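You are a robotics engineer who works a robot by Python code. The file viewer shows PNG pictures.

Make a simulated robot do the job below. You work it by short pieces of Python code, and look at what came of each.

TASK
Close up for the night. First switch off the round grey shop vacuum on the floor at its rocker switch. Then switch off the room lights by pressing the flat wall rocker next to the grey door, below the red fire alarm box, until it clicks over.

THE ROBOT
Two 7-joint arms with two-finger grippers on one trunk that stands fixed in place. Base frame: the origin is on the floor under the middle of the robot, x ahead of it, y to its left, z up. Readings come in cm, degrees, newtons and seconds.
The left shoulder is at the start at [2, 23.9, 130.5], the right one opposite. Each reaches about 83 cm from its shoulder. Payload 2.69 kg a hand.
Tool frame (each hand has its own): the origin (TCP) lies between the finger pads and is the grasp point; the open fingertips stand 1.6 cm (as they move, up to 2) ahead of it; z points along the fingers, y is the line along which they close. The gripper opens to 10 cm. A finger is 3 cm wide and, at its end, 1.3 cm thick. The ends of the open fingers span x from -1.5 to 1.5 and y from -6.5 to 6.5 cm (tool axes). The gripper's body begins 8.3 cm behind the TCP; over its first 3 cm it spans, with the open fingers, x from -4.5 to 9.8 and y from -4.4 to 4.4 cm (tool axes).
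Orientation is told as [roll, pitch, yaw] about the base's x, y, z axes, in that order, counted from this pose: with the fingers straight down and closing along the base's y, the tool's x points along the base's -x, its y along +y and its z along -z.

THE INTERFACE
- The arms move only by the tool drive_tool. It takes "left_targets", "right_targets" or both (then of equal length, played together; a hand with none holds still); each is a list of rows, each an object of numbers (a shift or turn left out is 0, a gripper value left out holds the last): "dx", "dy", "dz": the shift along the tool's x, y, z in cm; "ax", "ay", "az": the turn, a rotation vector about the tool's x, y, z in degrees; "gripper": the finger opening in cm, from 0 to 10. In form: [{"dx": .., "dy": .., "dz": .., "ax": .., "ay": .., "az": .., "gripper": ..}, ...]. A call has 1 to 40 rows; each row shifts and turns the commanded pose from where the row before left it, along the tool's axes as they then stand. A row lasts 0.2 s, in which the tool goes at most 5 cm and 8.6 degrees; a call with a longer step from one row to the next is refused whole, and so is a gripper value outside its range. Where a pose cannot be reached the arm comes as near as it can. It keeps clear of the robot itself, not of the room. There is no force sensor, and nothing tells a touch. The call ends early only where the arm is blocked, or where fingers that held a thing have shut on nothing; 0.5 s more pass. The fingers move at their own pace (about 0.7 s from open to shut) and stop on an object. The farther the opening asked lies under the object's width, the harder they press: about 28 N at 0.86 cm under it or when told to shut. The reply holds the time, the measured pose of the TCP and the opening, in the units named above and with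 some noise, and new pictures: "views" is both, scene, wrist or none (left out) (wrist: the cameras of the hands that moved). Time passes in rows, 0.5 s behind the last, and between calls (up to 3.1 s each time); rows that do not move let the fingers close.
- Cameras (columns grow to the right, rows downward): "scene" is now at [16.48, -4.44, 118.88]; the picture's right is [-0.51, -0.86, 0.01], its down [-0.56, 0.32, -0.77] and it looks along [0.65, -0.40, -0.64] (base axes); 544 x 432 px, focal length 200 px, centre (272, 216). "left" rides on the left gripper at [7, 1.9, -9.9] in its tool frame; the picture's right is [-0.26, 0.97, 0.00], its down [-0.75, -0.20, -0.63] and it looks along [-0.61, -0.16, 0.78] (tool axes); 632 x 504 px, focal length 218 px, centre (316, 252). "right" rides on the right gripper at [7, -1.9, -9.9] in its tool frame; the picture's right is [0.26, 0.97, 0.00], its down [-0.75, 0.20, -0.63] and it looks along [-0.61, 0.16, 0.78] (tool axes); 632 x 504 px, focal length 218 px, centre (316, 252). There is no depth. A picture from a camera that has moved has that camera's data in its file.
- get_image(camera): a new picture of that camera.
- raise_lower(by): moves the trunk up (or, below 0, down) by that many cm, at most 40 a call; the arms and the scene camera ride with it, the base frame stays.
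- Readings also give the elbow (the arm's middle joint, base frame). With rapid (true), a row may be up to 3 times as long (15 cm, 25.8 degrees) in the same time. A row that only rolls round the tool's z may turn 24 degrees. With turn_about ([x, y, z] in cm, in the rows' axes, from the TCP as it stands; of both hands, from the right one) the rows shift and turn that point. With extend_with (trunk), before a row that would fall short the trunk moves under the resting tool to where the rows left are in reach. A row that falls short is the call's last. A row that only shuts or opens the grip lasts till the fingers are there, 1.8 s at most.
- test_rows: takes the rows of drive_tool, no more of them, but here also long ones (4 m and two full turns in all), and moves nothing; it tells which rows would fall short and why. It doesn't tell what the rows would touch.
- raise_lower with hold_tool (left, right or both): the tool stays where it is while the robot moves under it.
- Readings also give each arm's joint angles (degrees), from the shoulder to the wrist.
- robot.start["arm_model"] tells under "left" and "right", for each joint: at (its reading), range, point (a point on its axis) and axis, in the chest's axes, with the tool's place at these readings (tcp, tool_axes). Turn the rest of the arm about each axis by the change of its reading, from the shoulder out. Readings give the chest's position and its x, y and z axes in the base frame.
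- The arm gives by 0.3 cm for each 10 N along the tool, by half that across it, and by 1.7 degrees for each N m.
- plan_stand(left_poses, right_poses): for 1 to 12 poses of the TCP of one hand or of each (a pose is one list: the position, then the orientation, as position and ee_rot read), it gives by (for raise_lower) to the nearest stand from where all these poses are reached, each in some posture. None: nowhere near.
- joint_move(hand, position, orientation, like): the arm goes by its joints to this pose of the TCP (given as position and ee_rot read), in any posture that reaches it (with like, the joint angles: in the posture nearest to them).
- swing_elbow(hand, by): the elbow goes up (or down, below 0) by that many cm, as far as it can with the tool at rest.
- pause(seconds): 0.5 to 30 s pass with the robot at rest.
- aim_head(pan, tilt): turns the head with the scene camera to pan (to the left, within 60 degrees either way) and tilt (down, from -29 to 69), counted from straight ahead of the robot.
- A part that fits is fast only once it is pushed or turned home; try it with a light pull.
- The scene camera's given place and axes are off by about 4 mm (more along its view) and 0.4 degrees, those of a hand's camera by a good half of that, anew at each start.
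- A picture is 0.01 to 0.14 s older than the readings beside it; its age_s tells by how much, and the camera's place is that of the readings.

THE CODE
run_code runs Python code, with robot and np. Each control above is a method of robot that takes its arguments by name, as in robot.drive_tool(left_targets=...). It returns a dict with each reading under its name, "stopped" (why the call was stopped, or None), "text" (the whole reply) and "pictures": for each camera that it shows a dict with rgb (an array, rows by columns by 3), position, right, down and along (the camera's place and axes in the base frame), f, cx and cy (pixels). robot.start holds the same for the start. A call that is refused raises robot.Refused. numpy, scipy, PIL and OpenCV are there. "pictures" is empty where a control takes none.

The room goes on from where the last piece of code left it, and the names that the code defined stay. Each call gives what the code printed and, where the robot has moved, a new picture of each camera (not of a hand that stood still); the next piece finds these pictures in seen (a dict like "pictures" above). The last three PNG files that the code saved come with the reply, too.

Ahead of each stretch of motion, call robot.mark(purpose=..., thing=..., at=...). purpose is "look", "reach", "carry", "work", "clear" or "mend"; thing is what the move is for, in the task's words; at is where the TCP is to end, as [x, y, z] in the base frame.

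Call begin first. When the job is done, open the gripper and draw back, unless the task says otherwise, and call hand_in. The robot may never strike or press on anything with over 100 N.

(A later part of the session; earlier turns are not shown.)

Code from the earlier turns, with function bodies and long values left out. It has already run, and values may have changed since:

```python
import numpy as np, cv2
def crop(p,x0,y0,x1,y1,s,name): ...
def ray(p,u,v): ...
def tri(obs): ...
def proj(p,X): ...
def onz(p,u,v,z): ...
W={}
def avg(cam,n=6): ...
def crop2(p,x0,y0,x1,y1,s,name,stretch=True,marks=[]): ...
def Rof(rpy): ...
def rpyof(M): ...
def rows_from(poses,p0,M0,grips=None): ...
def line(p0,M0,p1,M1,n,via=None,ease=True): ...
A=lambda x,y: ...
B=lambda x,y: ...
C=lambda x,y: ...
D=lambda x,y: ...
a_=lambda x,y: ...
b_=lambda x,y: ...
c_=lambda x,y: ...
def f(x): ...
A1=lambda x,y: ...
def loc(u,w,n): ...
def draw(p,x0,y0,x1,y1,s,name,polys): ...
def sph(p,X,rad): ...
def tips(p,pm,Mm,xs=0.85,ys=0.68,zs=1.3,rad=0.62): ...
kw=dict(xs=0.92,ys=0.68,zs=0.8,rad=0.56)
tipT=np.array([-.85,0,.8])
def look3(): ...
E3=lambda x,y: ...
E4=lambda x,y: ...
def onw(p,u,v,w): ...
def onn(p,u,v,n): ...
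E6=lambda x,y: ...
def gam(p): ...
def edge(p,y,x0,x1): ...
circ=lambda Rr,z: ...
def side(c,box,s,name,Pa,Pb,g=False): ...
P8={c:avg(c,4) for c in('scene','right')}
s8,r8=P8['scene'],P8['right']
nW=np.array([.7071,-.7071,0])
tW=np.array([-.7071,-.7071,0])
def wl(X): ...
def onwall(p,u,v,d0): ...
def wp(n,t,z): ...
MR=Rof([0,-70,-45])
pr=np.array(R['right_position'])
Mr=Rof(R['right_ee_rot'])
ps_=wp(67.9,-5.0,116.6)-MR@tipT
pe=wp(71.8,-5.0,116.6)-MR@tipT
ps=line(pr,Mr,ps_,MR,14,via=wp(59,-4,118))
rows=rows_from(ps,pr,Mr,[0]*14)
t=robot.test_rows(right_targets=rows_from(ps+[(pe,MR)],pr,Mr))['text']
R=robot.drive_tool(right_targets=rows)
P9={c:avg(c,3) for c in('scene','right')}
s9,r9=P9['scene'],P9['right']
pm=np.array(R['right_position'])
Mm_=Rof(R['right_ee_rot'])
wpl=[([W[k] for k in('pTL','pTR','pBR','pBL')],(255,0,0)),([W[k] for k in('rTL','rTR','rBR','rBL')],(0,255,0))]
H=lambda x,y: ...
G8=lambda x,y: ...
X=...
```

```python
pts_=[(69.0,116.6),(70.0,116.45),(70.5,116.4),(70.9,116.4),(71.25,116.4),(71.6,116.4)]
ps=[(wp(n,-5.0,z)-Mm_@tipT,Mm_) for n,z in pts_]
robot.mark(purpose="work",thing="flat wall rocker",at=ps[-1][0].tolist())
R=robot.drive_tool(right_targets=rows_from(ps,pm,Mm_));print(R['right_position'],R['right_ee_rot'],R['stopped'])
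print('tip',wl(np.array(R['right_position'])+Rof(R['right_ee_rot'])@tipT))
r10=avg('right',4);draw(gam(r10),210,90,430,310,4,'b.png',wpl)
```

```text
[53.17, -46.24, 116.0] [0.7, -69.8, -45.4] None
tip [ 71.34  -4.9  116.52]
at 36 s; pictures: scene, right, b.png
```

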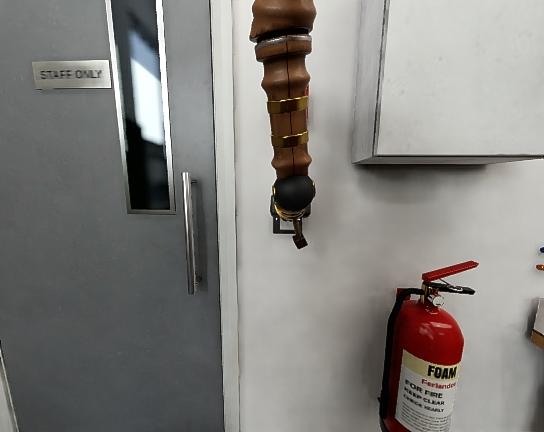

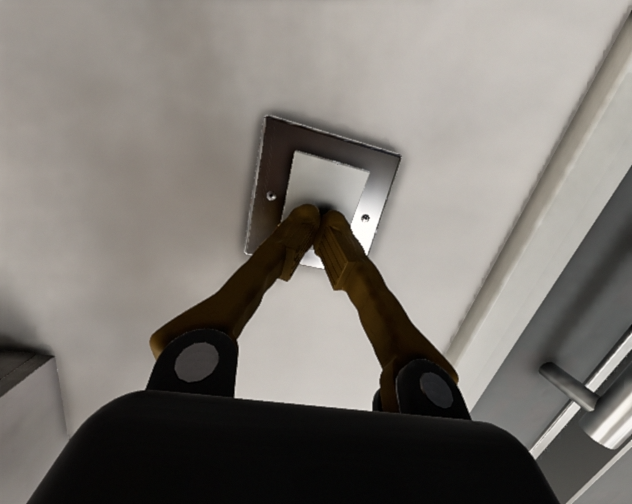

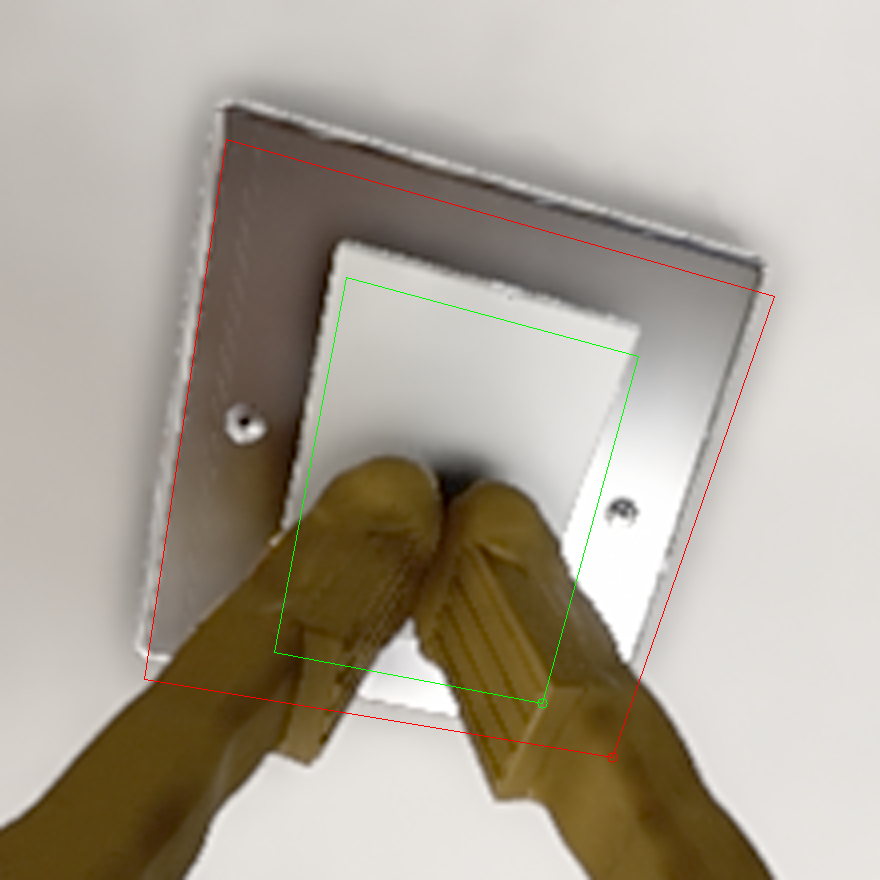

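```python
pc=ps[-1][0];ME=Rof([0,-35,-45]);pe=wp(59,-2,123)
ps2=line(pc,Mm_,pe,ME,8,via=wp(63,-5,116.5))
rows=rows_from(ps2,pc,Mm_,[None,None,10,10,10,10,10,10])
t=robot.test_rows(right_targets=rows)['text'];print(t);assert 'every row' in t
robot.mark(purpose="clear",thing="flat wall rocker",at=pe.tolist())
R=robot.drive_tool(right_targets=rows,left_targets=[{'dx':0.0}]*2+[{'gripper':10.0}]*6);print(R['text'])
P11={c:avg(c,4) for c in('scene','right')}
side('scene',(268,200,308,240),16,'a.png',P8,P11)
u,v=proj(P11['right'],wp(72,-5,114.4)).astype(int);print(u,v)
crop2(P11['right'],u-70,v-70,u+70,v+70,7,'b.png')
print(P8['scene']['rgb'][250:].mean(),P11['scene']['rgb'][250:].mean())
```

```text
every row is in reach
clock: 37.7
left_position: [43.63, 6.48, 85.36]
left_ee_rot: [0.1, -35.3, -45.1]
left_opening: 9.96
left_joint angles: [26.7, 32.5, 118.7, 103.6, -151.2, -54.0, 15.6]
left_elbow: [15.93, 38.93, 105.53]
right_position: [43.28, -40.23, 123.02]
right_ee_rot: [-0.1, -35.2, -45.1]
right_opening: 9.97
right_joint angles: [160.1, -15.8, -27.1, 126.9, 35.6, -10.4, -3.4]
right_elbow: [15.08, -16.25, 159.18]
left joints allow a turn about the tool's z of: [250.0, -180.0]
right joints allow a turn about the tool's z of: [40.0, -270.0]
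trunk travel left (down, up): [-53.2, 15.8]
chest position: [2.3, -0.17, 130.43]
chest axes: [[0.9999, 0.0, -0.0172], [0.0, 1.0, 0.0], [0.0172, 0.0, 0.9999]]
head pan, tilt: [-42.0, 8.0]
327 214
113.62739374595992 113.22898570485887
at 38 s; pictures: scene, right, left, a.png, b.png
```

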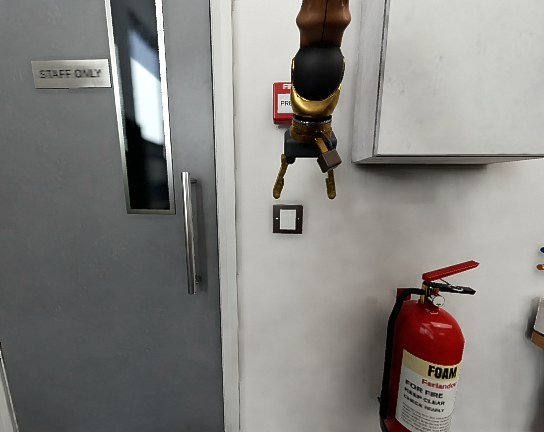

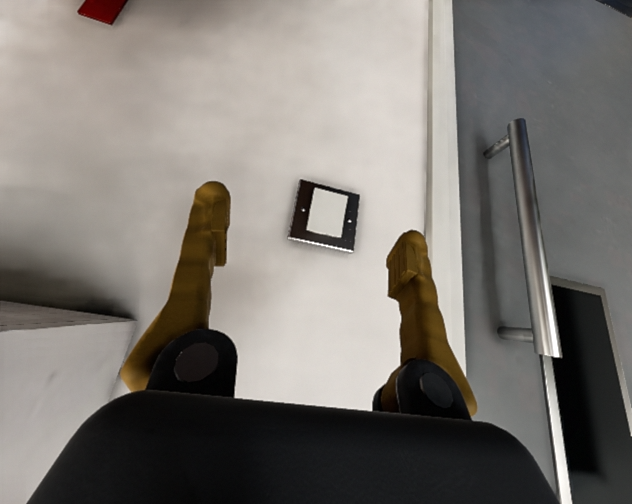

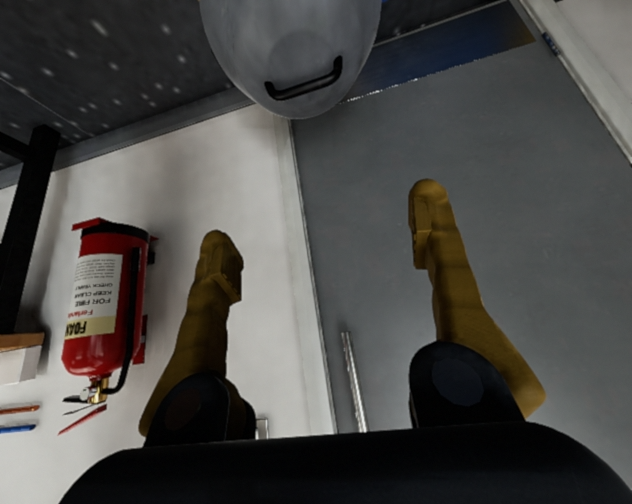

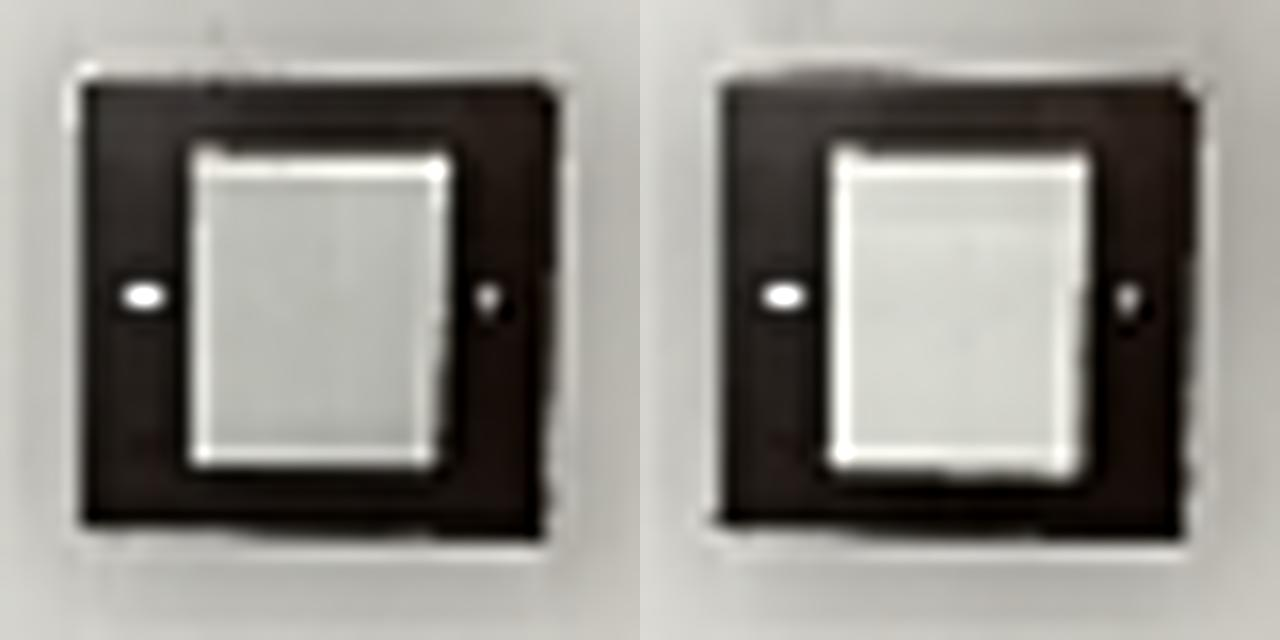

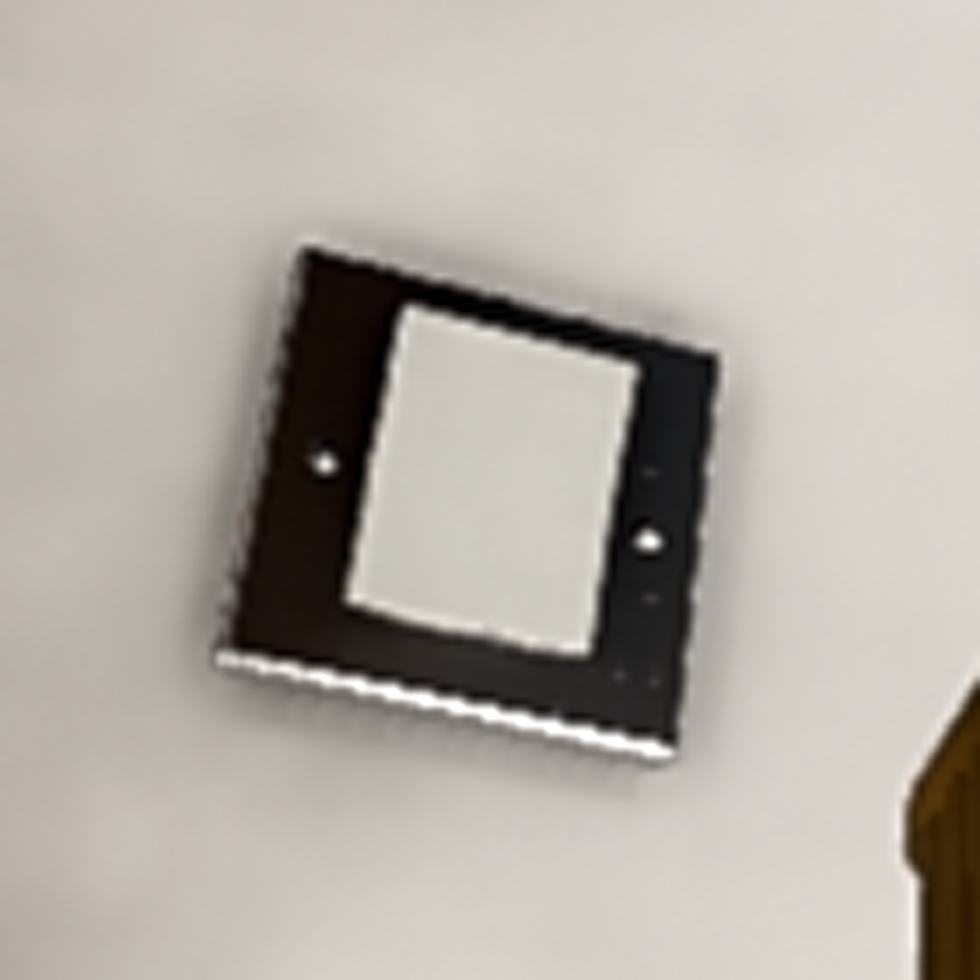

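```python
r11=P11['right'];K=lambda x,y:(r11,257+x/7,144+y/7)
pb_=[wl(onwall(*K(*q),72.7)) for q in[(303,243),(722,355)]];pt_=[wl(onwall(*K(*q),72.7)) for q in[(220,655),(673,748)]];print(pb_,pt_)
z0=np.mean([q[2] for q in pb_])
for q in[(402,303),(640,366)]:print('rocker bottom',wl(onz(*K(*q),z0+1.4)))
for q in[(346,603),(592,659)]:print('rocker top',wl(onwall(*K(*q),72.6)))
```

```text
[array([ 72.7 ,  -0.85, 109.87]), array([ 72.7 ,  -9.31, 109.92])] [array([ 72.7 ,  -0.85, 118.24]), array([ 72.7 ,  -9.17, 118.15])]
rocker bottom [ 71.62  -2.77 111.3 ]
rocker bottom [ 71.66  -7.36 111.3 ]
rocker top [ 72.6   -2.83 116.83]
rocker top [ 72.6   -7.43 116.84]
at 38 s; pictures: none, as the robot has not moved
```

Request:
hand_in()

```text
Handed in.
```

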